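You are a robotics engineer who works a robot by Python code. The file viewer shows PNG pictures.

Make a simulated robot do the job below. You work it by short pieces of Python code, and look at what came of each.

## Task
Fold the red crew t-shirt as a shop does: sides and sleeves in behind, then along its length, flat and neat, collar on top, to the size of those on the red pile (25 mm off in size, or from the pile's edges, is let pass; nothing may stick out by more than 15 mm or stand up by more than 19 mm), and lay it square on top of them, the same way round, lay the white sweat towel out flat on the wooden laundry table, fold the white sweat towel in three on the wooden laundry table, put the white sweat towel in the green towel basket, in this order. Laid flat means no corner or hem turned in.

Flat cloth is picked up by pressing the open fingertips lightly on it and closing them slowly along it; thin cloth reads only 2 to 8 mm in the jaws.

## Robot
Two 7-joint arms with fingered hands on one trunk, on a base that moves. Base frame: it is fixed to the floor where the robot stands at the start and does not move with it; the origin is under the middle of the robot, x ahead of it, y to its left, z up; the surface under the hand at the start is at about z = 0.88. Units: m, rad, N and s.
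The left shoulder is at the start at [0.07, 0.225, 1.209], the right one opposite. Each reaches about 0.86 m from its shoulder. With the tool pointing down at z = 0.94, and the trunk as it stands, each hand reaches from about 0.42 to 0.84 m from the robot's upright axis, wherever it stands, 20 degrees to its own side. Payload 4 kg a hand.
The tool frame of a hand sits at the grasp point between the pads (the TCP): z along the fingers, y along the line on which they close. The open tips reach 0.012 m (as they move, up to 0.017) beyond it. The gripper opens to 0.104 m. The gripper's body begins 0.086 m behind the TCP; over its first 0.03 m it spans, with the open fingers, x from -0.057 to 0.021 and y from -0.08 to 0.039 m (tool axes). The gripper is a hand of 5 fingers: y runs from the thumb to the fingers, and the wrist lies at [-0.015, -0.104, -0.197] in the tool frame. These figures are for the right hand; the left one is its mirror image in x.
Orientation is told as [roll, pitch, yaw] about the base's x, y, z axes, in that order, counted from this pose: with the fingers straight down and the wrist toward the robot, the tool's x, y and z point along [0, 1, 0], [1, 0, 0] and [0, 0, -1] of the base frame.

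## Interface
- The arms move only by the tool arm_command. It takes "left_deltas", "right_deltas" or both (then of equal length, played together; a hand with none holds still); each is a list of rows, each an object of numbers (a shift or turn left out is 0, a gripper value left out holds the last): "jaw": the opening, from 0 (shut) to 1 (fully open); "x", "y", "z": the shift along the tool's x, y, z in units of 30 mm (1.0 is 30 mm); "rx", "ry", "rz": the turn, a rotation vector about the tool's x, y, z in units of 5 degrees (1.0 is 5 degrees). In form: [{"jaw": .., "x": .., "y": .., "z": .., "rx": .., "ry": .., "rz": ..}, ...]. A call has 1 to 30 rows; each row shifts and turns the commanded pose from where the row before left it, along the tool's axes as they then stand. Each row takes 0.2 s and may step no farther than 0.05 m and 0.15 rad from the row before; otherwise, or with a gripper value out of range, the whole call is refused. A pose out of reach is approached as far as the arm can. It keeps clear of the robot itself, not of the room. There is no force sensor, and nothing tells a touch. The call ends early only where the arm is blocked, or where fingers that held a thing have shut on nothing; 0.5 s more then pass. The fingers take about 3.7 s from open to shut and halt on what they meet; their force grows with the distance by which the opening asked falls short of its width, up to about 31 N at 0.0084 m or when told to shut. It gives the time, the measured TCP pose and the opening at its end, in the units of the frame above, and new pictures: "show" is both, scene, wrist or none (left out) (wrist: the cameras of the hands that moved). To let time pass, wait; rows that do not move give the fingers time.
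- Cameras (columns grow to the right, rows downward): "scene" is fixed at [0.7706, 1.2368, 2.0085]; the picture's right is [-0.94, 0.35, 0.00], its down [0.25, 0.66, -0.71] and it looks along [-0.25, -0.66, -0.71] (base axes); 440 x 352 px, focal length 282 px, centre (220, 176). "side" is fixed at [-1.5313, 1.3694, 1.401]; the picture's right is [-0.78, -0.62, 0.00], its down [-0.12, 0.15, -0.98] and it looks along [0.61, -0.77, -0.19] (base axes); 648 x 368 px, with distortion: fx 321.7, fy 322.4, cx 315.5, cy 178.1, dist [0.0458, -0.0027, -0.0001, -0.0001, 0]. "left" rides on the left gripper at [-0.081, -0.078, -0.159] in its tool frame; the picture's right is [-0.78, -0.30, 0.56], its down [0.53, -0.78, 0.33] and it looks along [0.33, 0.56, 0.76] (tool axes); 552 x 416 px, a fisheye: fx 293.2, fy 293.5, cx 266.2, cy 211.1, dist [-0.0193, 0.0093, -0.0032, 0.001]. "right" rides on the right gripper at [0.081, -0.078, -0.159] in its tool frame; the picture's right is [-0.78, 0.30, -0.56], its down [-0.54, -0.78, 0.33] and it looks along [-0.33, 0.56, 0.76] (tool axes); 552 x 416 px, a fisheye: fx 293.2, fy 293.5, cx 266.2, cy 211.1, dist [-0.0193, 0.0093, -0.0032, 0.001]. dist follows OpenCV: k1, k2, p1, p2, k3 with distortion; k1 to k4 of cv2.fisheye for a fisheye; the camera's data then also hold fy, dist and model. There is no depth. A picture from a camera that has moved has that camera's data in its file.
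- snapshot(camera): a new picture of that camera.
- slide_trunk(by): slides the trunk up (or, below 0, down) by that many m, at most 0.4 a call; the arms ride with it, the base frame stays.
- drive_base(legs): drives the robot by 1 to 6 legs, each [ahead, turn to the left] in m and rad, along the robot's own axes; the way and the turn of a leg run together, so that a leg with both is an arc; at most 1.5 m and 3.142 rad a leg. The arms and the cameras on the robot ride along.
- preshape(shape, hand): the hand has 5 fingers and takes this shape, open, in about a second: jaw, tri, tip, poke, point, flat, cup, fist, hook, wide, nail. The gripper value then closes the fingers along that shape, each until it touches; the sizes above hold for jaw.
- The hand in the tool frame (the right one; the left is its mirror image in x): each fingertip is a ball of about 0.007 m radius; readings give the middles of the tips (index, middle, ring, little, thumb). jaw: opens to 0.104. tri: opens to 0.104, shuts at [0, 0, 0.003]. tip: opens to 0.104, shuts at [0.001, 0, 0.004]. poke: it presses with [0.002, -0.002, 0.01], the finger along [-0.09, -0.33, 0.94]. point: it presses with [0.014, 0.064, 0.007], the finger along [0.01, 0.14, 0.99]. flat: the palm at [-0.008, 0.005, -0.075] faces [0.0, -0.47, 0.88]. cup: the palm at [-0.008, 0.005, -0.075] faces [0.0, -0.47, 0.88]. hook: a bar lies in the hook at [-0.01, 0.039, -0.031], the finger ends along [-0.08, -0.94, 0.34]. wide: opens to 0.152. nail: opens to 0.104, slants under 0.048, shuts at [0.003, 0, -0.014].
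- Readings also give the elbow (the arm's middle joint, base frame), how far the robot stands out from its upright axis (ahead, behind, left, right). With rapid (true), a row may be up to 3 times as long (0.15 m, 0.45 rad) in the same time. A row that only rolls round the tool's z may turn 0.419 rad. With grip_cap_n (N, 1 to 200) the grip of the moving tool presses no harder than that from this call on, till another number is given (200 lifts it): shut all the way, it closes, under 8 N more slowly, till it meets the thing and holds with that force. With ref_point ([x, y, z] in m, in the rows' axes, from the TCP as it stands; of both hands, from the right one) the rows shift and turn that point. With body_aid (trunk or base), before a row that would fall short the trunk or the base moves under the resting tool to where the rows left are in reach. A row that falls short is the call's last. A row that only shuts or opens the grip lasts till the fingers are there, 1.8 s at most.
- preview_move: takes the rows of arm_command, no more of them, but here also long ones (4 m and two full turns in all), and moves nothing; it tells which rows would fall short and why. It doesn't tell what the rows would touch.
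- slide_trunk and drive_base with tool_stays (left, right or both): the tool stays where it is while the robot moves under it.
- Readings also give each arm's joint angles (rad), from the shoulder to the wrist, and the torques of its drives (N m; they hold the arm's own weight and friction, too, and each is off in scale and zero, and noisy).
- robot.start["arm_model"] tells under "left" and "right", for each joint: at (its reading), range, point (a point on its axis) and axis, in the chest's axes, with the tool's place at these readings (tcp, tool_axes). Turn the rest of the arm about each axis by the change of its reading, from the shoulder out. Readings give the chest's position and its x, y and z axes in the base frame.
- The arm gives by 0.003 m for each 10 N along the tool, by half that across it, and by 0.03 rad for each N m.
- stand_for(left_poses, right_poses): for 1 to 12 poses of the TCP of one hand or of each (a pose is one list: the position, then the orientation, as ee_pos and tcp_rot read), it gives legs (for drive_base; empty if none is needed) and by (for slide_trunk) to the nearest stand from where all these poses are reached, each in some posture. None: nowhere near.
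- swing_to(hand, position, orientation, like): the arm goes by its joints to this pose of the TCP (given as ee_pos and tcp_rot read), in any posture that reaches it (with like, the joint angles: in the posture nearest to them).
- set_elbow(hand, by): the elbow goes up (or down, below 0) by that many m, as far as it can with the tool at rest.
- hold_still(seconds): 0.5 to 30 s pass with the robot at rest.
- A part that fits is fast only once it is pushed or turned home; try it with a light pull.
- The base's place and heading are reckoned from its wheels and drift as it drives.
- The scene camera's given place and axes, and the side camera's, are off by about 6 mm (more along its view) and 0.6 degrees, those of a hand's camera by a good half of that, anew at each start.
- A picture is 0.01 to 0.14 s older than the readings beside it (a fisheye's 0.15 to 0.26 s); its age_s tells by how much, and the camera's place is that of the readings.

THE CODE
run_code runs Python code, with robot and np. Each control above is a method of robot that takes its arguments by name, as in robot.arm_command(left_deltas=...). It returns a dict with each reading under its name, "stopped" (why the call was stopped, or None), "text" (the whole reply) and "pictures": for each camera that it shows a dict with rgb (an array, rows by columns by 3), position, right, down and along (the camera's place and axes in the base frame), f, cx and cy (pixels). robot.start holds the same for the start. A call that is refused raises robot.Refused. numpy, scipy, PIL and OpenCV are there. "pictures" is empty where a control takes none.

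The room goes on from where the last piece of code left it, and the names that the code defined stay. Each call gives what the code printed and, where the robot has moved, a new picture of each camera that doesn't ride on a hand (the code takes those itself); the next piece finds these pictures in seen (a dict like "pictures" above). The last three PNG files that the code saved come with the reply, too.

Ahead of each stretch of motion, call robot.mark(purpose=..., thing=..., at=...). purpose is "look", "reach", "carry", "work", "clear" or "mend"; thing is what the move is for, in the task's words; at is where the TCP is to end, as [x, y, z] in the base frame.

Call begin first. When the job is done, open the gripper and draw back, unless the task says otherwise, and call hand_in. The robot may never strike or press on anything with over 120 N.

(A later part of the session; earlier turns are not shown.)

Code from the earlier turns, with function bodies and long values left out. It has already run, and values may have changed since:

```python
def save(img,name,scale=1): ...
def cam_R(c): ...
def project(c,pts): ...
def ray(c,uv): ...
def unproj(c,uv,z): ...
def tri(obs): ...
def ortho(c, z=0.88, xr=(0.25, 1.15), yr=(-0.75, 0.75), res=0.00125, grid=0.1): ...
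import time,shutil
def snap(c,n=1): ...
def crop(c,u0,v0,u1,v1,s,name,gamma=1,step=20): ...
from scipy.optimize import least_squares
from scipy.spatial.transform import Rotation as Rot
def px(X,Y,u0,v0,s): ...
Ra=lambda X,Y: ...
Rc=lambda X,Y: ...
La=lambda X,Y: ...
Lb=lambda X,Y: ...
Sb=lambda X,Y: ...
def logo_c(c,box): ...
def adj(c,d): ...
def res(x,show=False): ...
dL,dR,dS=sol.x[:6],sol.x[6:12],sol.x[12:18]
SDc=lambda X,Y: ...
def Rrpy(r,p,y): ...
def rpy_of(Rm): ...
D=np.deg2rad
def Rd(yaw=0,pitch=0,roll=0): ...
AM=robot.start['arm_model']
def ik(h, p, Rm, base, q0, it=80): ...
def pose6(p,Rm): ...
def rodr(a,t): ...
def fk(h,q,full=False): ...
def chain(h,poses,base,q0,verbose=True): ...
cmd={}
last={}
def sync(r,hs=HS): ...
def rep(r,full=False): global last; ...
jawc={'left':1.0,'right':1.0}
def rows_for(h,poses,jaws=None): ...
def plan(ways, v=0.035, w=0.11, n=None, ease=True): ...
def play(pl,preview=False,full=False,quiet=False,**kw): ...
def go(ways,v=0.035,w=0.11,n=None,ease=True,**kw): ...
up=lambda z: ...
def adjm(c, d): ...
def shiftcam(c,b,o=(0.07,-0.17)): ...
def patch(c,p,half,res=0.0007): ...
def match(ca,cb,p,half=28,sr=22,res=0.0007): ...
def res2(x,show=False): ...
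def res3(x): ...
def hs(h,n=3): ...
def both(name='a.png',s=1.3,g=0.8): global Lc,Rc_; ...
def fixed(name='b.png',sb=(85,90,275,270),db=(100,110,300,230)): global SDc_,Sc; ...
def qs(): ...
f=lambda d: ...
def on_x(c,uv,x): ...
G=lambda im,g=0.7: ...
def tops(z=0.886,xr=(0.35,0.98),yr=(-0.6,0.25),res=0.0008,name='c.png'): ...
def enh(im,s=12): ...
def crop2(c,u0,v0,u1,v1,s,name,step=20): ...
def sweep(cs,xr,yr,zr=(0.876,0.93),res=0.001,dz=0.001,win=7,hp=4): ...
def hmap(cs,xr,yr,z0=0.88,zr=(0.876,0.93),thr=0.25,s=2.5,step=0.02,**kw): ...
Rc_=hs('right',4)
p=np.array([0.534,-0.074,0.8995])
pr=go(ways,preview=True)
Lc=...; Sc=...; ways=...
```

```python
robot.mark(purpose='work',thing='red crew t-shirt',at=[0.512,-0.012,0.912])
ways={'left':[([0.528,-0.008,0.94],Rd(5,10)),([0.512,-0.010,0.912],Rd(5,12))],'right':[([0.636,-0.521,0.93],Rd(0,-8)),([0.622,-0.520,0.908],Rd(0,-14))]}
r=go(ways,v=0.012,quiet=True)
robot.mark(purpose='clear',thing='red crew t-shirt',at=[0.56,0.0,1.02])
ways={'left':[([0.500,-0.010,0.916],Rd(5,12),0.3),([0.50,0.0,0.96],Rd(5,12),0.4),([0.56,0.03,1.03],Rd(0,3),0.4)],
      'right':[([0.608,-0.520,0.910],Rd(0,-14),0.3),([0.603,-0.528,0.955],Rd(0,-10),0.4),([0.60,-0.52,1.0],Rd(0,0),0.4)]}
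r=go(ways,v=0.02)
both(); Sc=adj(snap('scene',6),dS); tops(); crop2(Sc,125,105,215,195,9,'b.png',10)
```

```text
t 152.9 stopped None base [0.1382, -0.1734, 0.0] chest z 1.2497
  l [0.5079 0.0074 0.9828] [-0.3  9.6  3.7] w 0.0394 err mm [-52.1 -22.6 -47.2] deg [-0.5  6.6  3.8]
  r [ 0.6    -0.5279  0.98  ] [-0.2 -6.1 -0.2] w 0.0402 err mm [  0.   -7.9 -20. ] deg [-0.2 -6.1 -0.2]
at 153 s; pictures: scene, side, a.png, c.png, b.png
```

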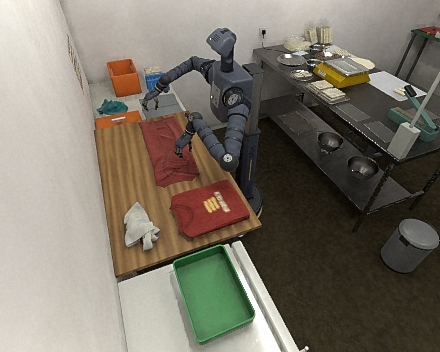

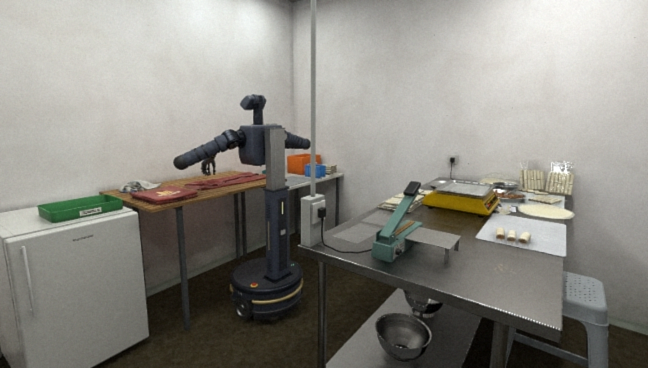

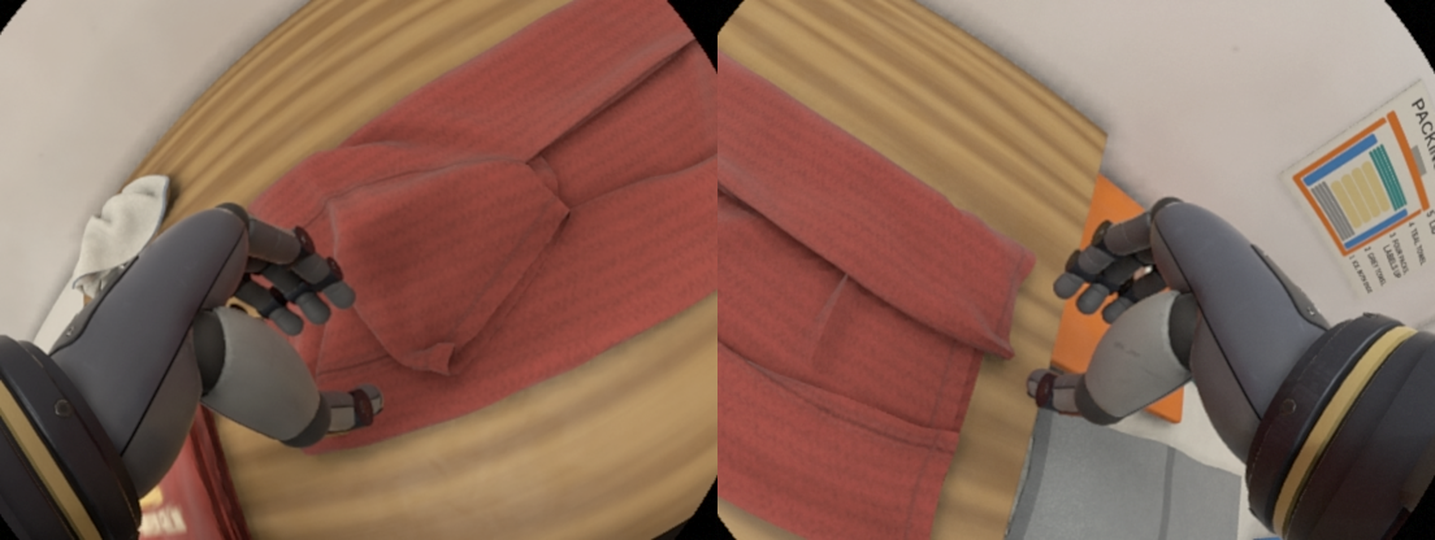

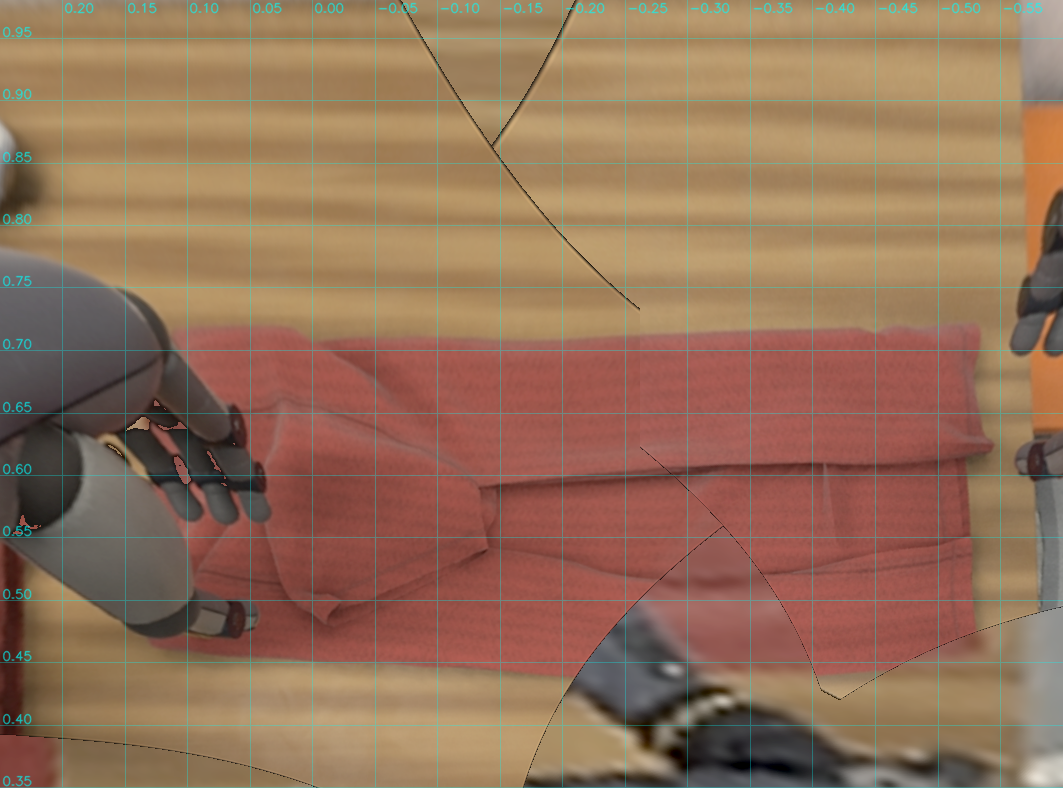

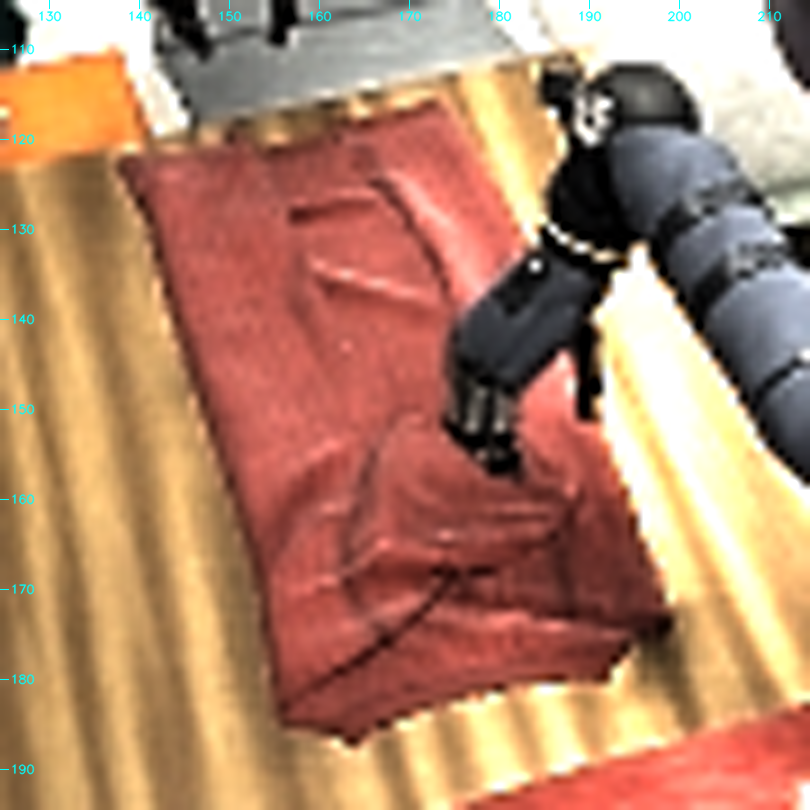

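```python
print(last['text'][:300]); sync(last)
def play(pl,preview=False,full=False,quiet=False,**kw):
    global last
    n=len(next(iter(pl.values()))[0])
    if preview:
        idx=np.unique(np.linspace(0,n-1,min(n,30)).round().astype(int))
        r=robot.preview_move(**{h+'_deltas':rows_for(h,[pl[h][0][i] for i in idx]) for h in pl}); print(n,'rows:',r['text'].split('\nleft finger')[0].split('\nright finger')[0][:700]); return r
    for a in range(0,n,30):
        args={h+'_deltas':rows_for(h,pl[h][0][a:a+30],None if pl[h][1] is None else pl[h][1][a:a+30]) for h in pl}
        r=robot.arm_command(**args,**kw); last=r
        for h in pl:
            cmd[h]=(np.array(pl[h][0][a:a+30][-1][0]),pl[h][0][a:a+30][-1][1])
            if pl[h][1] is not None: jawc[h]=pl[h][1][a:a+30][-1]
        if r['stopped'] or max(np.linalg.norm(np.array(r[h+'_ee_pos'])-cmd[h][0]) for h in pl)>0.012:
            print('SHORT:',r['text'].split('time:')[0][:500]); rep(r,True); sync(r,list(pl)); raise RuntimeError('fell short')
    if not quiet: rep(r,full)
    return r
def gop(ways,v=0.035,w=0.11,n=None,ease=True,**kw):
    pr=go(ways,v,w,n,ease,preview=True)
    if 'every row is in reach' not in pr['text']: raise RuntimeError('preview failed')
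    return go(ways,v,w,n,ease,**kw)
def segd(a,b,c,d):
    t=np.linspace(0,1,12)[:,None]; A=a+(b-a)*t; B=c+(d-c)*t
    return np.linalg.norm(A[:,None]-B[None],axis=-1).min()
def caps(h,pts,p,Rm):
    s=-1 if h=='left' else 1; p=np.array(p); cam=p+Rm@np.array([0.081*s,-0.078,-0.159])
    return [(pts[1],pts[3],0.05),(pts[3],pts[5],0.045),(pts[5],p+Rm@np.array([-0.015*s,0,-0.04]),0.04),(cam,cam,0.022)]
def pair(seq,qa,qb,verbose=True):
    worst=[0,1,1]
    for base,(pl_,Rl),(pr_,Rr) in seq:
        qa,ea,A=ik('left',pl_,Rl,base,qa,50); qb,eb,B=ik('right',pr_,Rr,base,qb,50)
        cl=min(segd(a,b,c,d)-r1-r2 for a,b,r1 in caps('left',A,pl_,Rl) for c,d,r2 in caps('right',B,pr_,Rr))
        mg=lambda h,q:np.min(np.minimum(q-np.array(AM[h]['range'])[:,0],np.array(AM[h]['range'])[:,1]-q))
        worst=[max(worst[0],ea,eb),min(worst[1],cl),min(worst[2],mg('left',qa),mg('right',qb))]
        if verbose: print(' h%4.0f L'%np.rad2deg(base[2]),np.round(pl_,2),'e%.3f'%ea,np.round(qa,1),'R',np.round(pr_,2),'e%.3f'%eb,np.round(qb,1),'clear %.3f'%cl)
    return np.round(worst,3),qa,qb
qa,qb=qs(); qb0=np.array([1.2,0.8,-1.7,1.8,-2.0,1.3,-1.0])
def foldseq(bx,by,h1,h2,tz,endp=-10):
    f=lambda h,y,z,pt:((bx,by,D(h),tz),([0.688,y,z],Rd(-90,pt,-6)),([0.478,y,z],Rd(-90,pt,6)))
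    return [f(h1,-0.505,0.892,0),f(h1,-0.36,1.1,0),f(h1,-0.2,1.19,0),f(h2,-0.2,1.19,0),f(h2,-0.04,1.1,endp/2),f(h2,0.10,0.92,endp)]
out=[]
for bx in (0.05,0.12,0.17):
  for by in (-0.05,0.03,0.1):
    for h1,h2 in ((-45,-10),(-45,10),(-30,0)):
      for tz in (1.32,1.44):
        w_,_,_=pair(foldseq(bx,by,h1,h2,tz),qa,qb0,False); out.append((w_[0],-w_[2],w_[1],bx,by,h1,h2,tz))
for o in sorted(out)[:10]: print(np.round(o,3))
```

```text
time: 152.9
left_ee_pos: [0.5079, 0.0074, 0.9828]
left_tcp_rot: [-0.005, 0.168, 0.065]
left_width: 0.0394
left_shape: jaw
left_fingertips: [[-0.0053, 0.028, 0.0046], [0.0103, 0.0278, 0.0036], [0.028, 0.0287, 0.0006], [0.0428, 0.031, -0.0119], [0.0, -0.0292, 0.0032]]
left_joint angles: [0.799, 0.939,
[ 7.20e-02 -5.00e-02  2.00e-03  1.20e-01 -5.00e-02 -4.50e+01  1.00e+01
  1.32e+00]
[ 7.30e-02 -5.00e-02  2.40e-02  1.70e-01 -5.00e-02 -4.50e+01  1.00e+01
  1.32e+00]
[  0.101  -0.05    0.038   0.17    0.03  -30.      0.      1.32 ]
[  0.111  -0.05    0.036   0.12    0.03  -30.      0.      1.32 ]
[ 1.13e-01 -5.00e-02  3.80e-02  1.20e-01  1.00e-01 -4.50e+01 -1.00e+01
  1.32e+00]
[ 1.18e-01 -5.00e-02  3.80e-02  1.70e-01 -5.00e-02 -4.50e+01  1.00e+01
  1.44e+00]
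[ 1.20e-01 -5.00e-02  3.80e-02  1.70e-01  3.00e-02 -4.50e+01  1.00e+01
  1.44e+00]
[ 1.21e-01 -5.00e-02  3.80e-02  1.70e-01  3.00e-02 -4.50e+01 -1.00e+01
  1.44e+00]
[  0.135  -0.05    0.038   0.17    0.03  -30.      0.      1.44 ]
[ 1.40e-01 -5.00e-02  2.70e-02  5.00e-02  3.00e-02 -4.50e+01 -1.00e+01
  1.32e+00]
at 153 s; pictures: none, as the robot has not moved
```

```python
np.set_printoptions(suppress=True,linewidth=200)
print(last['text'][-420:])
pair(foldseq(0.15,0.0,-45,10,1.36),qa,qb0)
```

```text
57, 0.0]
right_elbow: [0.219, -0.718, 1.171]
left joints allow a turn about the tool's z of: [4.363, -1.396]
right joints allow a turn about the tool's z of: [1.047, -0.524]
trunk travel left (down, up): [-0.745, 0.195]
robot x, y, heading: [0.1382, -0.1734, 0.0]
stands out: [0.52, 0.27, 0.56, 0.62]
chest position: [0.1379, -0.1719, 1.2497]
chest axes: [[1.0, 0.0003, -0.0003], [-0.0003, 1.0, 0.0], [0.0003, 0.0, 1.0]]
 h -45 L [ 0.69 -0.5   0.89] e0.042 [ 1.1 -0.1 -1.   0.1  1.5 -0.7 -0.9] R [ 0.48 -0.5   0.89] e0.000 [ 1.3  0.3 -2.   1.4 -2.4  1.3 -0.8] clear 0.038
 h -45 L [ 0.69 -0.36  1.1 ] e0.334 [ 1.7 -0.2 -0.8  0.1  1.4 -1.3 -1.1] R [ 0.48 -0.36  1.1 ] e0.000 [ 1.8  0.1 -2.1  1.9 -1.9  1.5 -0.5] clear 0.038
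 h -45 L [ 0.69 -0.2   1.19] e0.545 [ 2.2 -0.4 -0.9  0.1  1.3 -1.8 -1.3] R [ 0.48 -0.2   1.19] e0.000 [ 2.2 -0.2 -1.9  1.8 -1.4  1.6 -0.4] clear 0.003
 h  10 L [ 0.69 -0.2   1.19] e0.092 [ 1.5 -0.4 -1.3  0.5  1.9 -1.3 -0.8] R [ 0.48 -0.2   1.19] e0.046 [ 2.2  0.7 -2.1  2.5 -1.3  1.8  0.3] clear 0.038
 h  10 L [ 0.69 -0.04  1.1 ] e0.000 [ 1.2  0.  -1.2  1.1  1.7 -1.3 -0.8] R [ 0.48 -0.04  1.1 ] e0.000 [ 1.9  0.  -2.1  2.1 -1.2  1.6  0.5] clear 0.038
 h  10 L [0.69 0.1  0.92] e0.000 [ 0.9  0.2 -1.   0.8  1.7 -1.3 -1.4] R [0.48 0.1  0.92] e0.005 [ 1.2 -0.4 -2.1  1.2 -1.6  1.9  0.3] clear 0.010
at 153 s; pictures: none, as the robot has not moved
```

```python
def ik(h,p,Rm,base,q0,it=40):
    B=Rot.from_euler('z',base[2]).as_matrix(); pc=B.T@(np.array(p)-[base[0],base[1],base[3]]); Rt_=B.T@Rm
    rg=np.array(AM[h]['range']); lo,hi=rg[:,0]+0.03,rg[:,1]-0.03; lo[3]=0.25; mid=(lo+hi)/2; half=(hi-lo)/2
    q0=np.clip(np.array(q0,float),lo+1e-3,hi-1e-3)
    def f(q):
        T,Rt=fk(h,q); return np.r_[T-pc,0.3*Rot.from_matrix(Rt@Rt_.T).as_rotvec(),0.006*((q-mid)/half)**5,0.001*(q-q0)]
    def J(q):
        T,Rt,pts,ax=fk(h,q,True); return np.vstack([np.cross(ax,T-pts).T,0.3*ax.T,np.diag(0.03*((q-mid)/half)**4/half),0.001*np.eye(7)])
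    s=least_squares(f,q0,J,bounds=(lo,hi),max_nfev=it); q=s.x
    return q,np.linalg.norm(s.fun[:6]),(fk(h,q,True)[2]@B.T+[base[0],base[1],base[3]])
def foldseq(bx,by,h1,h2,tz,tz2,yl=-90,yr=-90,endp=-20,ye=-0.21):
    f=lambda h,t,y,z,pt,rl=0:((bx,by,D(h),t),([0.692,y,z],Rd(yl,pt,-3-rl)),([0.474,y,z],Rd(yr,pt,7+rl)))
    return [f(h1,tz,-0.505,0.892,0),f(h1,tz,-0.50,1.0,10),f(h1,tz2,-0.49,1.19,10),f(h2,tz2,-0.49,1.19,10),f(h2,tz2,-0.36,1.08,endp/2),f(h2,tz2,ye,0.92,endp)]
out=[]
for h1,h2 in ((0,0),(-10,-10),(-20,-20),(-30,-30),(-25,0),(-35,-10)):
    for tz,tz2 in ((1.2,1.2),(1.25,1.25),(1.32,1.32),(1.25,1.42),(1.4,1.4)):
        w_,_,_=pair(foldseq(0.138,-0.173,h1,h2,tz,tz2),qa,qb0,False); out.append((w_[0],-w_[2],w_[1],h1,h2,tz,tz2))
for o in sorted(out)[:10]: print(np.round(o,3))
```

```text
[  0.02   -0.03    0.041 -35.    -10.      1.25    1.42 ]
[  0.02   -0.03    0.041 -35.    -10.      1.4     1.4  ]
[  0.023  -0.03    0.041 -35.    -10.      1.32    1.32 ]
[  0.027  -0.03    0.041 -10.    -10.      1.25    1.42 ]
[  0.032  -0.03    0.041 -35.    -10.      1.25    1.25 ]
[  0.032  -0.03    0.041 -10.    -10.      1.25    1.25 ]
[  0.039  -0.03    0.041 -10.    -10.      1.32    1.32 ]
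[  0.041  -0.03    0.041 -35.    -10.      1.2     1.2  ]
[  0.041  -0.03    0.041 -10.    -10.      1.2     1.2  ]
[  0.043  -0.03    0.041 -20.    -20.      1.25    1.42 ]
at 153 s; pictures: none, as the robot has not moved
```

```python
pair(foldseq(0.138,-0.173,-20,-20,1.3,1.3),qa,qb0)
out=[]
for bx,by in ((0.138,-0.173),(0.08,-0.15),(0.08,-0.22),(0.03,-0.13)):
  for h1 in (-10,-20,-30):
    for tz in (1.25,1.35):
      for yl,yr in ((-90,-90),(-70,-80)):
        w_,_,_=pair(foldseq(bx,by,h1,h1,tz,tz,yl,yr,-10,-0.25),qa,qb0,False); out.append((w_[0],-w_[2],w_[1],bx,by,h1,tz,yl))
for o in sorted(out)[:12]: print(np.round(o,3))
```

```text
h -20 L [ 0.69 -0.5   0.89] e0.002 [ 1.2 -0.2 -1.3  0.4  1.6 -0.9 -0.9] R [ 0.47 -0.5   0.89] e0.000 [ 1.4  0.5 -2.2  2.  -2.3  1.7 -0.2] clear 0.041
 h -20 L [ 0.69 -0.5   1.  ] e0.001 [ 1.4 -0.2 -1.5  0.5  1.7 -1.1 -0.6] R [ 0.47 -0.5   1.  ] e0.000 [ 1.7  0.7 -2.1  2.2 -2.   1.6 -0.3] clear 0.041
 h -20 L [ 0.69 -0.49  1.19] e0.000 [ 1.7 -0.1 -1.4  0.6  1.8 -1.3 -0.5] R [ 0.47 -0.49  1.19] e0.000 [ 2.3  0.7 -2.   2.2 -1.4  1.6 -0.5] clear 0.041
 h -20 L [ 0.69 -0.49  1.19] e0.000 [ 1.7 -0.1 -1.5  0.6  1.8 -1.3 -0.5] R [ 0.47 -0.49  1.19] e0.000 [ 2.3  0.7 -2.   2.2 -1.4  1.6 -0.5] clear 0.041
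 h -20 L [ 0.69 -0.36  1.08] e0.000 [ 1.3  0.5 -1.2  1.5  1.6 -1.  -0.4] R [ 0.47 -0.36  1.08] e0.000 [ 2.1 -0.1 -2.1  2.1 -1.4  1.7  0.1] clear 0.041
 h -20 L [ 0.69 -0.21  0.92] e0.000 [ 0.6  0.7 -0.7  1.5  1.8 -0.9 -1.1] R [ 0.47 -0.21  0.92] e0.055 [ 1.4 -0.4 -2.1  1.6 -1.8  2.   0.1] clear 0.041
[  0.001  -0.076   0.039   0.138  -0.173 -20.      1.35  -70.   ]
[  0.001  -0.045   0.039   0.138  -0.173 -20.      1.25  -70.   ]
[  0.001  -0.033   0.041   0.138  -0.173 -20.      1.25  -90.   ]
[  0.002  -0.03    0.039   0.08   -0.15  -30.      1.25  -70.   ]
[  0.006  -0.03    0.039   0.08   -0.15  -30.      1.35  -70.   ]
[  0.007  -0.03    0.039   0.08   -0.22  -20.      1.35  -70.   ]
[  0.009  -0.03    0.039   0.138  -0.173 -30.      1.35  -70.   ]
[  0.014  -0.03    0.039   0.08   -0.22  -20.      1.25  -70.   ]
[  0.014  -0.03    0.041   0.08   -0.15  -30.      1.25  -90.   ]
[  0.015  -0.058   0.041   0.138  -0.173 -20.      1.35  -90.   ]
[  0.017  -0.03    0.039   0.138  -0.173 -10.      1.25  -70.   ]
[  0.019  -0.03    0.039   0.138  -0.173 -30.      1.25  -70.   ]
at 153 s; pictures: none, as the robot has not moved
```

```python
qbN=np.array([1.0,0.9,-1.1,1.6,1.2,-1.0,0.0])
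def fs2(bx,by,h1,h2,tz,tz2,yl,yr,ye,pe):
    def f(h,t,y,z,s,pl_,pr_): return ((bx,by,D(h),t),([0.692,y,z],Rd(yl[0]+(yl[1]-yl[0])*s,pl_,-3)),([0.474,y,z],Rd(yr[0]+(yr[1]-yr[0])*s,pr_,5)))
    ym=(ye-0.505)/2
    return [f(h1,tz,-0.505,0.892,0,0,0),f(h1,tz,ym,1.17,0.5,0,0),f(h2,tz2,ym,1.17,0.5,0,0),f(h2,tz2,ye,0.92,1,pe[0],pe[1])]
t0=time.time(); out=[]
for nm,q0,yl,yr,pe in (('flip',qb0,(-70,-110),(-105,-65),(-10,-10)),('norm',qbN,(-75,-100),(75,100),(-20,20))):
  for bx in (0.03,0.10,0.16):
    for by in (-0.2,-0.12,-0.04):
      for h1,h2 in ((-40,20),(-25,10),(-25,30),(-10,25)):
        w_,_,_=pair(fs2(bx,by,h1,h2,1.22,1.3,yl,yr,0.10,pe),qa,q0,False); out.append((w_[0],-w_[2],w_[1],bx,by,h1,h2,nm=='norm'))
for o in sorted(out)[:14]: print(np.round(o,3))
print([np.round(o,3) for o in sorted(out) if not o[-1]][:3],time.time()-t0)
```

```text
[  0.002  -0.03    0.094   0.16   -0.12  -25.     10.      1.   ]
[  0.004  -0.063   0.024   0.16   -0.2   -25.     10.      1.   ]
[  0.019  -0.03   -0.004   0.16   -0.04  -25.     10.      0.   ]
[  0.02   -0.03    0.104   0.16   -0.04  -25.     10.      1.   ]
[  0.027  -0.172   0.051   0.1    -0.12  -25.     10.      1.   ]
[  0.028  -0.03   -0.013   0.16   -0.12  -10.     25.      0.   ]
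[  0.028  -0.03   -0.004   0.16   -0.12  -40.     20.      0.   ]
[  0.03   -0.03    0.051   0.16   -0.12  -40.     20.      1.   ]
[  0.031  -0.03    0.019   0.16   -0.2   -40.     20.      1.   ]
[  0.037  -0.03    0.091   0.16   -0.04  -40.     20.      1.   ]
[  0.042  -0.03    0.052   0.16   -0.12  -10.     25.      1.   ]
[  0.044  -0.03   -0.004   0.16   -0.04  -40.     20.      0.   ]
[  0.045  -0.045   0.02    0.1    -0.2   -25.     10.      1.   ]
[  0.045  -0.03   -0.004   0.1    -0.04  -25.     10.      0.   ]
[array([  0.019,  -0.03 ,  -0.004,   0.16 ,  -0.04 , -25.   ,  10.   ,   0.   ]), array([  0.028,  -0.03 ,  -0.013,   0.16 ,  -0.12 , -10.   ,  25.   ,   0.   ]), array([  0.028,  -0.03 ,  -0.004,   0.16 ,  -0.12 , -40.   ,  20.   ,   0.   ])] 5.636091232299805
at 153 s; pictures: none, as the robot has not moved
```

```python
def fs2(bx,by,h1,h2,tz,tz2,yl,yr,ye,pe):
    def f(h,t,y,z,s,pl_,pr_): return ((bx,by,D(h),t),([0.682,y,z],Rd(yl[0]+(yl[1]-yl[0])*s,pl_,0)),([0.48,y,z],Rd(yr[0]+(yr[1]-yr[0])*s,pr_,0)))
    ym=(ye-0.515)/2
    return [f(h1,tz,-0.515,0.892,0,0,0),f(h1,tz,ym,1.19,0.5,0,0),f(h2,tz2,ym,1.19,0.5,0,0),f(h2,tz2,ye,0.92,1,pe[0],pe[1])]
out=[]
for h1,h2 in ((-25,10),(-20,10),(-20,15),(-25,15),(-15,15),(-20,20)):
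  for tz in (1.2,1.25):
    for ye in (0.10,0.05):
      for yr1 in (80,95):
        w_,_,_=pair(fs2(0.138,-0.173,h1,h2,tz,tz,(-80,-90),(85,yr1),ye,(-15,15)),qa,qbN,False); out.append((w_[0],-w_[2],w_[1],h1,h2,tz,ye,yr1))
for o in sorted(out)[:8]: print(np.round(o,3))
o=sorted(out)[0]; w_,q1,q2=pair(fs2(0.138,-0.173,o[3],o[4],o[5],o[5],(-80,-90),(85,o[7]),o[6],(-15,15)),qa,qbN)
print('fold-end grasp')
for yr,h in ((-80,-10),(-80,-25),(90,0)):
    pair([((0.138,-0.173,D(h),1.3),([0.68,-0.22,0.892],Rd(-90,0,-5)),([0.48,-0.22,0.892],Rd(yr,0,8)))],q1,[1.2,0.6,-1.3,1.8,0.5,-1.5,2.2] if yr<0 else qbN)
```

```text
[  0.     -0.272   0.092 -25.     10.      1.2     0.05   95.   ]
[  0.     -0.272   0.092 -20.     10.      1.2     0.05   95.   ]
[  0.     -0.243   0.08  -25.     10.      1.2     0.1    80.   ]
[  0.     -0.243   0.08  -20.     10.      1.2     0.1    80.   ]
[  0.     -0.24    0.092 -25.     10.      1.2     0.1    95.   ]
[  0.     -0.24    0.092 -20.     10.      1.2     0.1    95.   ]
[  0.     -0.234   0.092 -25.     10.      1.2     0.05   80.   ]
[  0.     -0.234   0.092 -20.     10.      1.2     0.05   80.   ]
 h -25 L [ 0.68 -0.52  0.89] e0.000 [ 1.2  0.1 -1.2  1.1  1.1 -1.  -0.1] R [ 0.48 -0.52  0.89] e0.000 [ 1.1  0.9 -1.2  1.7  1.8 -1.3 -1.2] clear 0.092
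 h -25 L [ 0.68 -0.23  1.19] e0.000 [ 1.8  0.9 -1.3  1.7  1.9 -1.4 -0.2] R [ 0.48 -0.23  1.19] e0.000 [ 1.7  0.2 -1.2  1.8  2.1 -1.4 -0.4] clear 0.098
 h  10 L [ 0.68 -0.23  1.19] e0.000 [ 1.8 -0.  -1.3  1.   2.  -1.4 -0.6] R [ 0.48 -0.23  1.19] e0.000 [ 1.8  1.  -1.1  2.2  2.1 -1.4 -0. ] clear 0.098
 h  10 L [0.68 0.05 0.92] e0.000 [ 1.1  0.6 -1.   1.1  2.  -1.4 -1.4] R [0.48 0.05 0.92] e0.000 [ 1.4 -0.  -1.6  1.6  1.3 -1.2  0.2] clear 0.105
fold-end grasp
 h -10 L [ 0.68 -0.22  0.89] e0.000 [ 0.9  0.5 -1.2  1.3  1.5 -1.  -0.8] R [ 0.48 -0.22  0.89] e0.042 [ 1.1  0.  -1.8  1.7  0.9 -2.   3. ] clear 0.046
 h -25 L [ 0.68 -0.22  0.89] e0.000 [ 0.8  0.8 -1.1  1.6  1.5 -0.9 -0.7] R [ 0.48 -0.22  0.89] e0.004 [ 1.1 -0.3 -1.9  1.6  0.9 -2.   3. ] clear 0.046
 h   0 L [ 0.68 -0.22  0.89] e0.000 [ 1.   0.2 -1.3  1.1  1.6 -1.1 -0.9] R [ 0.48 -0.22  0.89] e0.000 [ 0.7  0.7 -1.3  2.   1.3 -1.  -0.5] clear 0.110
at 153 s; pictures: none, as the robot has not moved
```

```python
robot.mark(purpose='reach',thing='red crew t-shirt',at=[0.48,-0.52,1.0])
r=gop({'left':[([0.53,0.0,1.04],Rd(-5,8),0.45),([0.62,-0.03,1.08],Rd(-30,0),0.45)],'right':[([0.62,-0.50,1.06],Rd(0,-10),0.45),([0.68,-0.42,1.14],Rd(10,-30),0.45)]},v=0.03)
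r=robot.drive_base(legs=[[0,D(-20)]]); sync(r); rep(r)
b=(r['robot x, y, heading'][0],r['robot x, y, heading'][1],r['robot x, y, heading'][2],r['chest position'][2])
q,e,_=ik('right',[0.48,-0.53,1.02],Rd(85),b,[1.1,0.9,-1.2,1.7,1.8,-1.3,-1.2]); print(q,e)
try:
    r=robot.swing_to(hand='right',position=[0.48,-0.53,1.02],orientation=[float(a) for a in rpy_of(Rd(85))],like=[float(a) for a in q]); sync(r); rep(r,True)
except robot.Refused as ex_: print('refused',ex_)
```

```text
10 rows: every row is in reach
t 155.4 stopped None base [0.1382, -0.1734, 0.0] chest z 1.25
  l [ 0.6197 -0.0307  1.0796] [  0.2  -0.2 -30.3] w 0.0449 err mm [-0.3 -0.7 -0.4] deg [ 0.1 -0.2 -0.3]
  r [ 0.6793 -0.419   1.1402] [  0.1 -30.1   9.8] w 0.0456 err mm [-0.7  1.   0.2] deg [ 0.1 -0.1 -0.1]
t 157.0 stopped None base [0.1387, -0.1699, -0.349] chest z 1.25
  l [ 0.6389 -0.2019  1.08  ] [  0.2  -0.3 -50.1] w 0.0449 err mm [0. 0. 0.] deg [0. 0. 0.]
  r [ 0.563  -0.5885  1.1401] [  0.1 -30.1 -10.1] w 0.0456 err mm [0. 0. 0.] deg [0. 0. 0.]
[ 1.22674449  1.06712361 -1.22892857  1.80914747  2.00746902 -1.37005544 -1.16254948] 2.0301967387294888e-05
t 163.5 stopped None base [0.1387, -0.1699, -0.349] chest z 1.2498
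  l [ 0.6386 -0.2029  1.08  ] [  0.2  -0.3 -50.1] w 0.0449 err mm [0. 0. 0.] deg [0. 0. 0.]
     q [1.054, 0.846, -0.86, 2.19, 1.07, -1.48, 0.6] tq [10.95, 3.76, 7.15, 0.85, -0.44, 0.58, -0.03]
     tips [[-0.0066, 0.0299, 0.0042], [0.0103, 0.0306, 0.004], [0.0287, 0.0307, 0.0005], [0.0429, 0.0335, -0.0125], [0.0002, -0.0307, 0.0027]]
  r [ 0.4806 -0.5302  1.0198] [-0.2 -0.1 85. ] w 0.0456 err mm [0. 0. 0.] deg [0. 0. 0.]
     q [1.203, 1.063, -1.197, 1.813, 1.995, -1.375, -1.154] tq [12.97, 2.78, 8.34, 1.16, 0.66, 0.22, -0.02]
     tips [[0.0065, 0.0297, 0.0045], [-0.0104, 0.0296, 0.0034], [-0.0262, 0.031, 0.0008], [-0.0425, 0.0328, -0.0117], [-0.0002, -0.0312, 0.0032]]
at 164 s; pictures: scene, side
```

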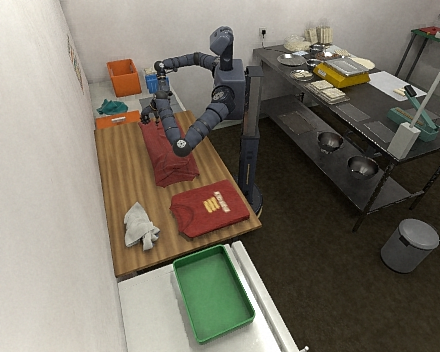

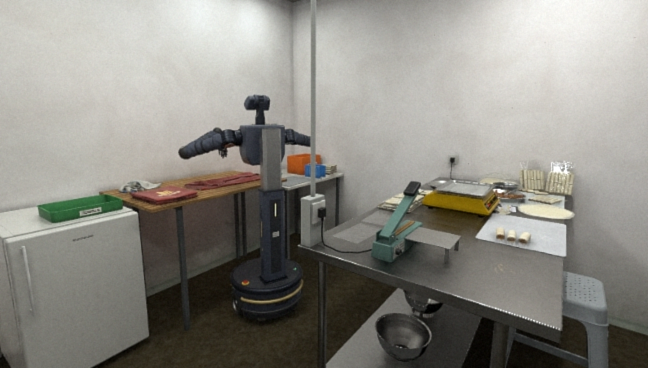

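```python
Rprev=hs('right',4)
r=gop({'left':[([0.675,-0.42,1.02],Rd(-75),0.45),([0.68,-0.515,0.955],Rd(-82),0.45)],'right':[([0.48,-0.53,0.99],Rd(85),0.45),([0.482,-0.525,0.955],Rd(85),0.45)]},v=0.035)
both()
save(G(np.hstack([ortho(c,0.885,(0.40,0.78),(-0.60,-0.30),0.0005,0.02) for c in (Lc,Rc_)]),0.6),'c.png')
```

```text
12 rows: every row is in reach
t 166.5 stopped None base [0.1387, -0.1699, -0.349] chest z 1.25
  l [ 0.6799 -0.5143  0.9548] [  0.2   0.2 -81.9] w 0.0449 err mm [-0.1  0.7 -0.2] deg [ 0.3 -0.2  0.1]
  r [ 0.4815 -0.5251  0.9547] [ 0.2 -0.1 84.9] w 0.0456 err mm [-0.5 -0.1 -0.3] deg [ 0.1  0.2 -0.1]
at 167 s; pictures: scene, side, a.png, c.png
```

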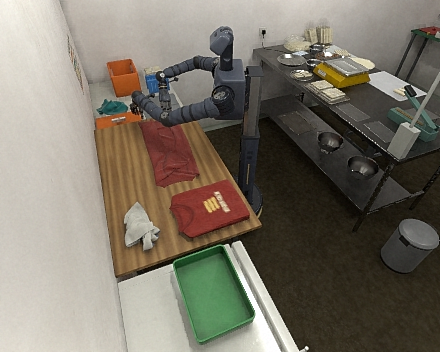

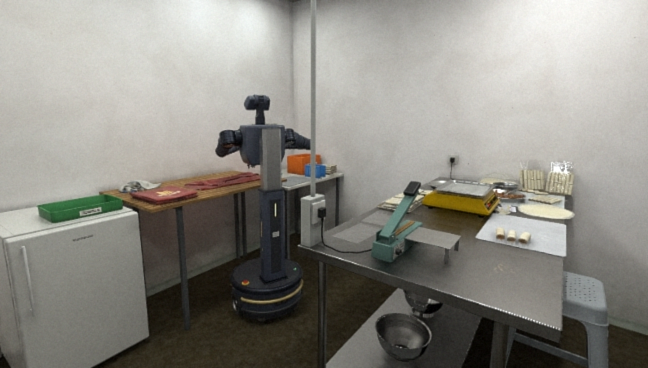

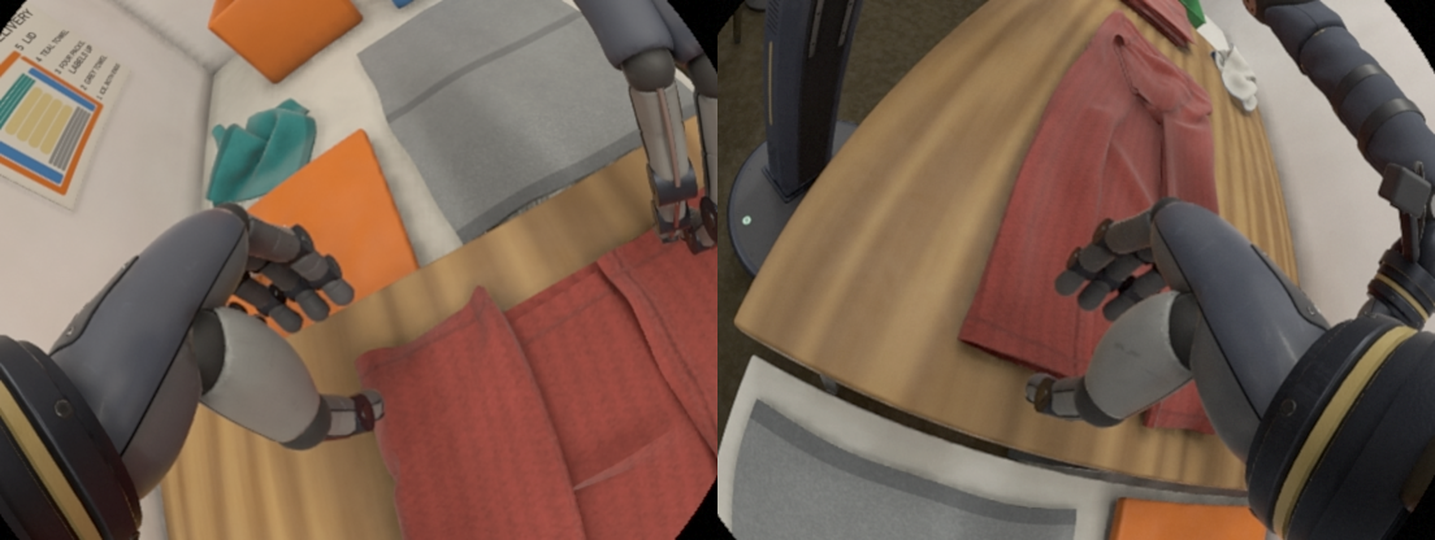

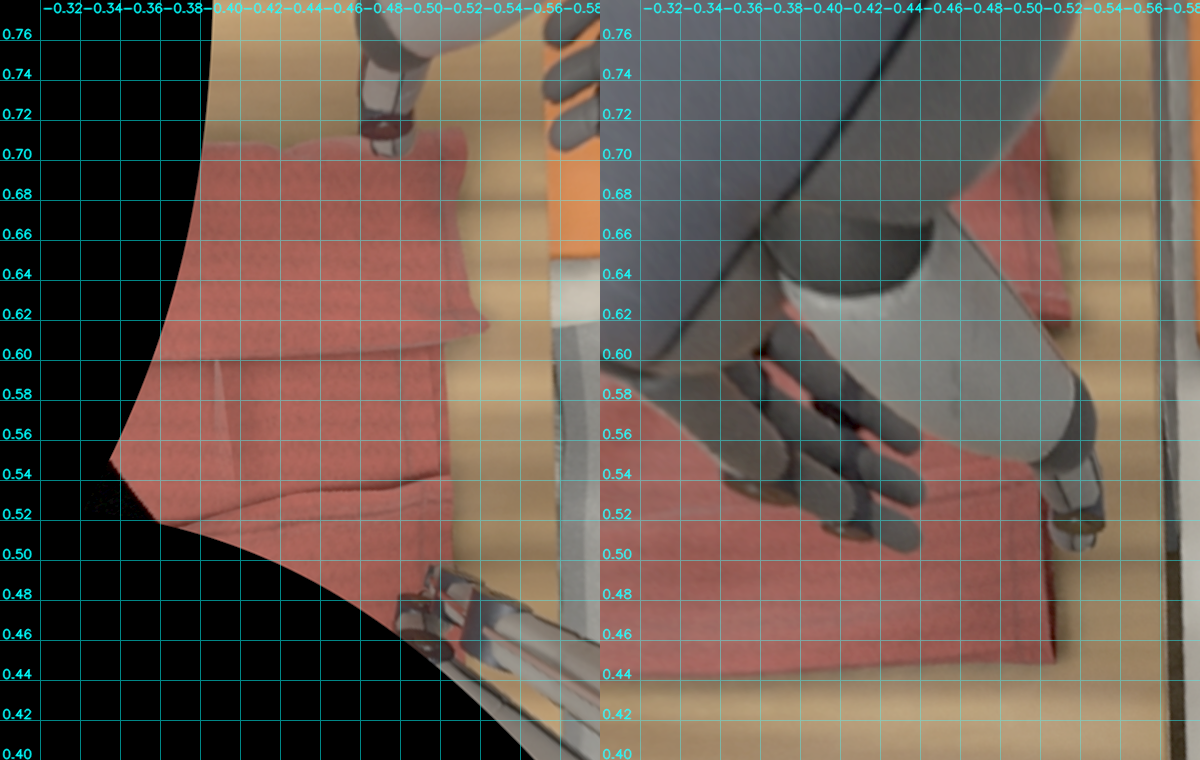

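```python
pl_=np.array([0.678,-0.516,0.8905]); pr_=np.array([0.478,-0.515,0.890])
r=gop({'left':[(pl_+up(0.02),Rd(-85,7),0.32),(pl_,Rd(-85,7),0.32)],'right':[(pr_+up(0.02),Rd(88,-8),0.32),(pr_,Rd(88,-8),0.32)]},v=0.02,full=True)
r=go({'left':[(pl_+[0,0.005,0],Rd(-85,13),0.0)],'right':[(pr_+[0,0.005,-0.001],Rd(88,-15),0.0)]},n=8,ease=False,full=True,grip_cap_n=12)
both('c.png')
robot.mark(purpose='work',thing='red crew t-shirt',at=[0.68,0.09,0.92])
r=gop({'left':[([0.679,-0.495,0.93],Rd(-85,10)),([0.68,-0.45,0.99],Rd(-85,5))],'right':[([0.477,-0.495,0.93],Rd(88,-10)),([0.476,-0.45,0.99],Rd(88,-5))]},v=0.02,full=True)
both(); fixed()
```

```text
6 rows: every row is in reach
t 168.2 stopped None base [0.1387, -0.1699, -0.349] chest z 1.2508
  l [ 0.678  -0.5159  0.8938] [  0.2   6.7 -84.9] w 0.0324 err mm [0.  0.1 3.3] deg [-0.3 -0.2  0.1]
     q [1.253, -0.199, -1.424, 0.574, 1.447, -0.932, -0.447] tq [13.77, -2.12, 3.23, 2.19, 0.14, 0.19, 0.0]
     tips [[-0.0057, 0.0212, 0.0029], [0.0113, 0.0238, 0.003], [0.0279, 0.0235, 0.0004], [0.0437, 0.0257, -0.0125], [-0.0005, -0.0239, 0.0035]]
  r [ 0.4772 -0.5153  0.8947] [ 0.  -7.7 88.2] w 0.0328 err mm [-0.8 -0.3  4.7] deg [-0.3  0.   0.2]
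     q [0.941, 0.981, -1.241, 1.63, 2.012, -1.225, -1.48] tq [9.39, 3.91, 4.39, 1.38, -0.13, 0.15, -0.08]
     tips [[0.0055, 0.0234, 0.0035], [-0.0113, 0.0248, 0.0037], [-0.0276, 0.0219, 0.0013], [-0.0417, 0.0239, -0.0128], [0.0004, -0.0212, 0.0012]]
t 170.3 stopped None base [0.1387, -0.1699, -0.349] chest z 1.2506
  l [ 0.6776 -0.5123  0.8927] [  0.1  12.8 -85.1] w 0.014 err mm [-0.4 -1.3  2.2] deg [-0.2 -0.1 -0.1]
     q [1.286, -0.333, -1.417, 0.332, 1.466, -1.025, -0.541] tq [14.34, -1.79, 2.0, 0.55, -0.09, 0.0, -0.18]
     tips [[-0.0062, 0.0109, 0.0017], [0.0112, 0.0135, 0.0029], [0.0278, 0.0101, 0.0021], [0.0421, 0.0131, -0.0112], [-0.0011, -0.0039, 0.0002]]
  r [ 0.4773 -0.5101  0.8915] [  0.1 -14.9  87.9] w 0.0125 err mm [-0.7 -0.1  2.5] deg [-0.1  0.1 -0.1]
     q [0.883, 0.967, -1.199, 1.559, 2.131, -1.246, -1.588] tq [11.62, 4.27, 5.89, 1.92, 0.31, 0.06, 0.01]
     tips [[0.0066, 0.0112, 0.0031], [-0.0104, 0.0133, 0.003], [-0.0272, 0.0097, 0.0019], [-0.0433, 0.0127, -0.012], [-0.0001, -0.0037, -0.0002]]
8 rows: every row is in reach
t 172.7 stopped None base [0.1387, -0.1699, -0.349] chest z 1.2496
  l [ 0.6803 -0.4497  0.9896] [ -0.1   5.3 -85.1] w 0.0051 err mm [ 0.3  0.3 -0.4] deg [ 0.3  0.1 -0.1]
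     q [1.375, 0.148, -1.41, 1.148, 1.436, -1.061, -0.18] tq [16.64, -1.11, 7.53, 1.05, 0.24, 0.56, -0.1]
     tips [[-0.0048, 0.0112, 0.0049], [0.0118, 0.0076, 0.0034], [0.0279, 0.0059, 0.0007], [0.0416, 0.0081, -0.0126], [-0.0005, -0.003, 0.0012]]
  r [ 0.4754 -0.4496  0.9904] [ 0.3 -5.1 87.9] w 0.0051 err mm [-0.6  0.4  0.4] deg [ 0.1  0.3 -0.1]
     q [1.096, 0.963, -1.197, 1.911, 1.95, -1.25, -1.077] tq [12.44, 2.16, 7.67, 1.25, 0.69, 0.4, -0.03]
     tips [[0.0064, 0.0096, 0.0038], [-0.0107, 0.009, 0.003], [-0.0267, 0.0049, 0.0005], [-0.0422, 0.0068, -0.0122], [0.0002, -0.0029, 0.0008]]
at 173 s; pictures: scene, side, c.png, a.png, b.png
```

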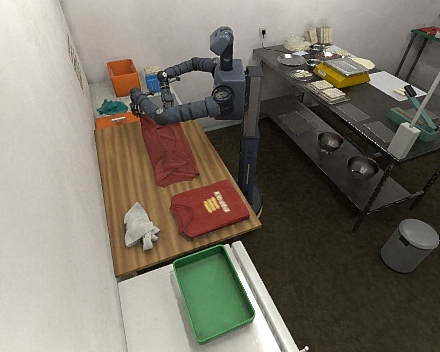

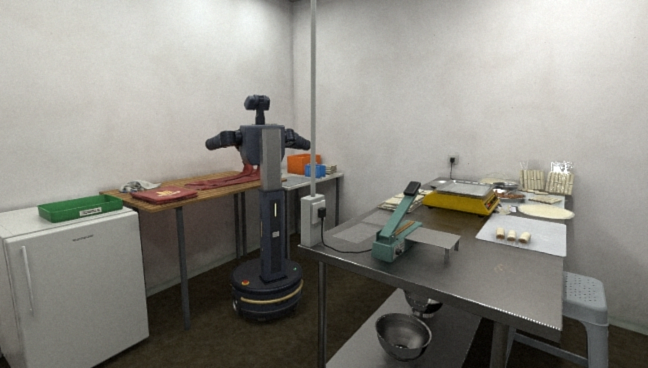

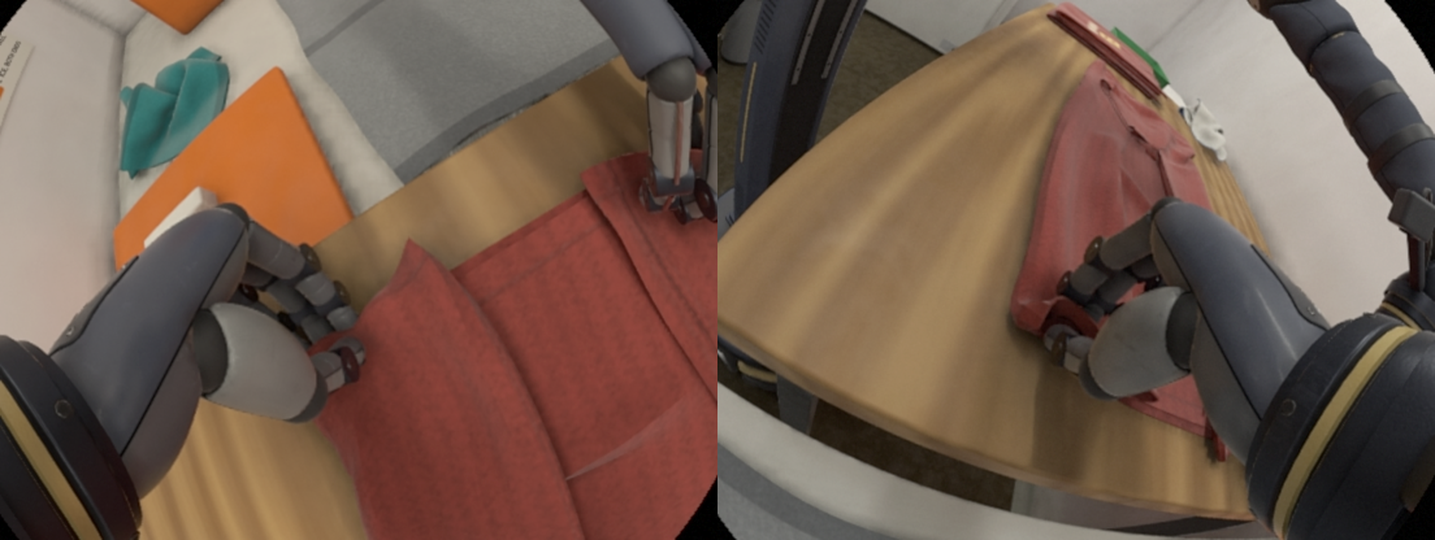

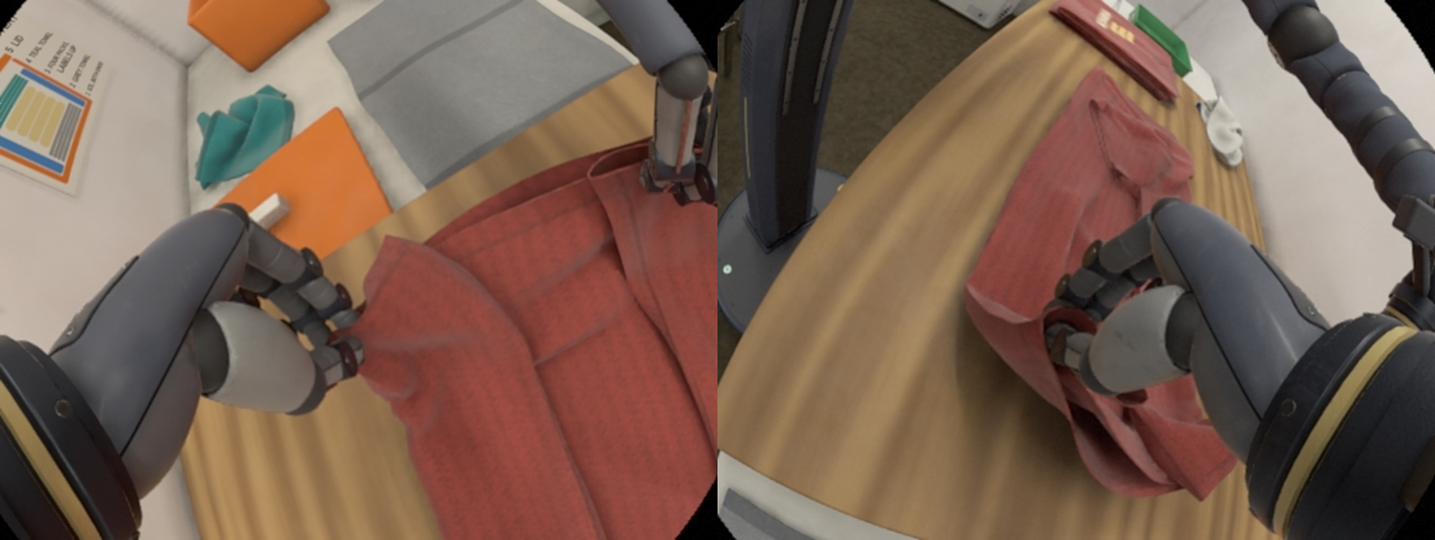

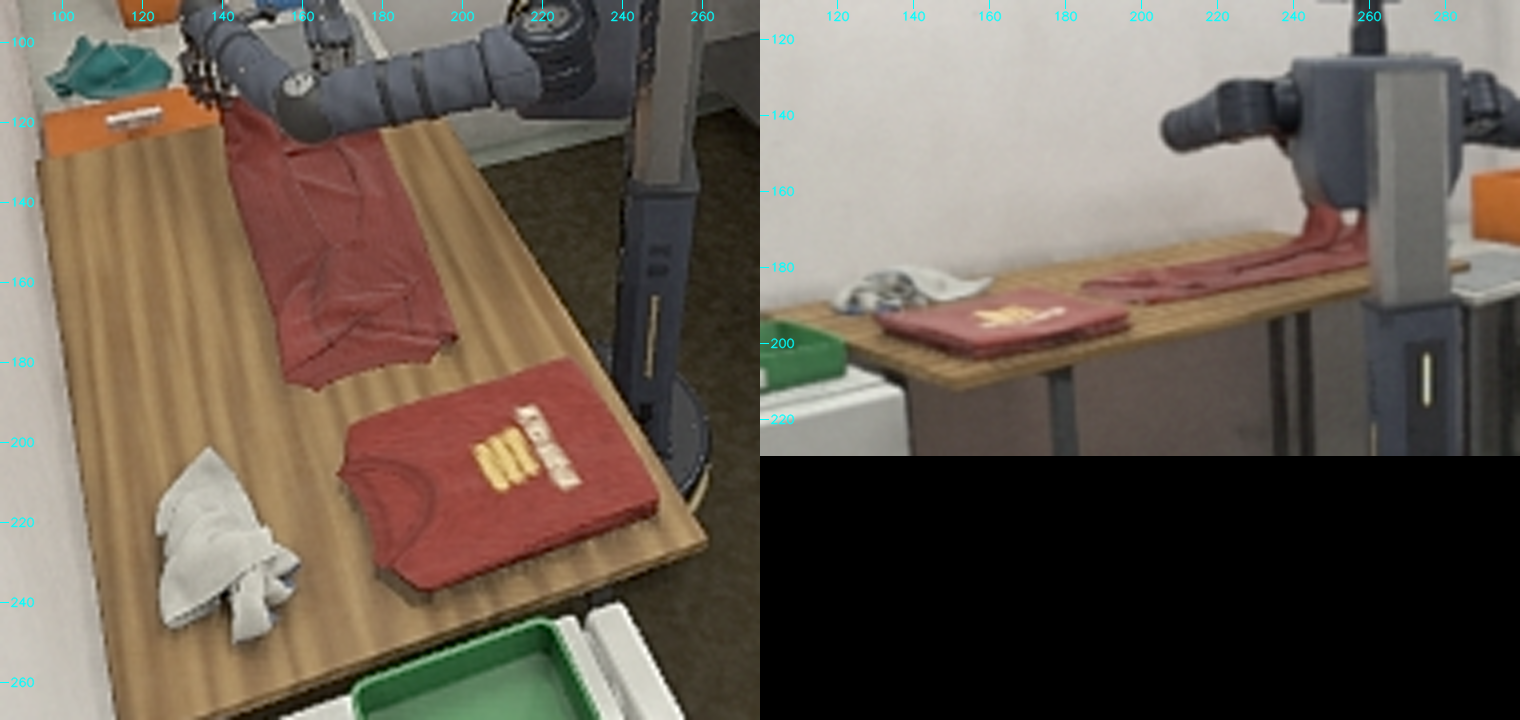

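```python
Lc,Rc_=hs('left',8),hs('right',8)
crop(Rc_,170,180,420,400,4,'a.png',0.5); crop(Lc,230,80,552,380,3.2,'b.png',0.55); crop(SDc_,215,145,285,195,12,'c.png',0.6,10)
```

```text
at 173 s; pictures: a.png, b.png, c.png
```

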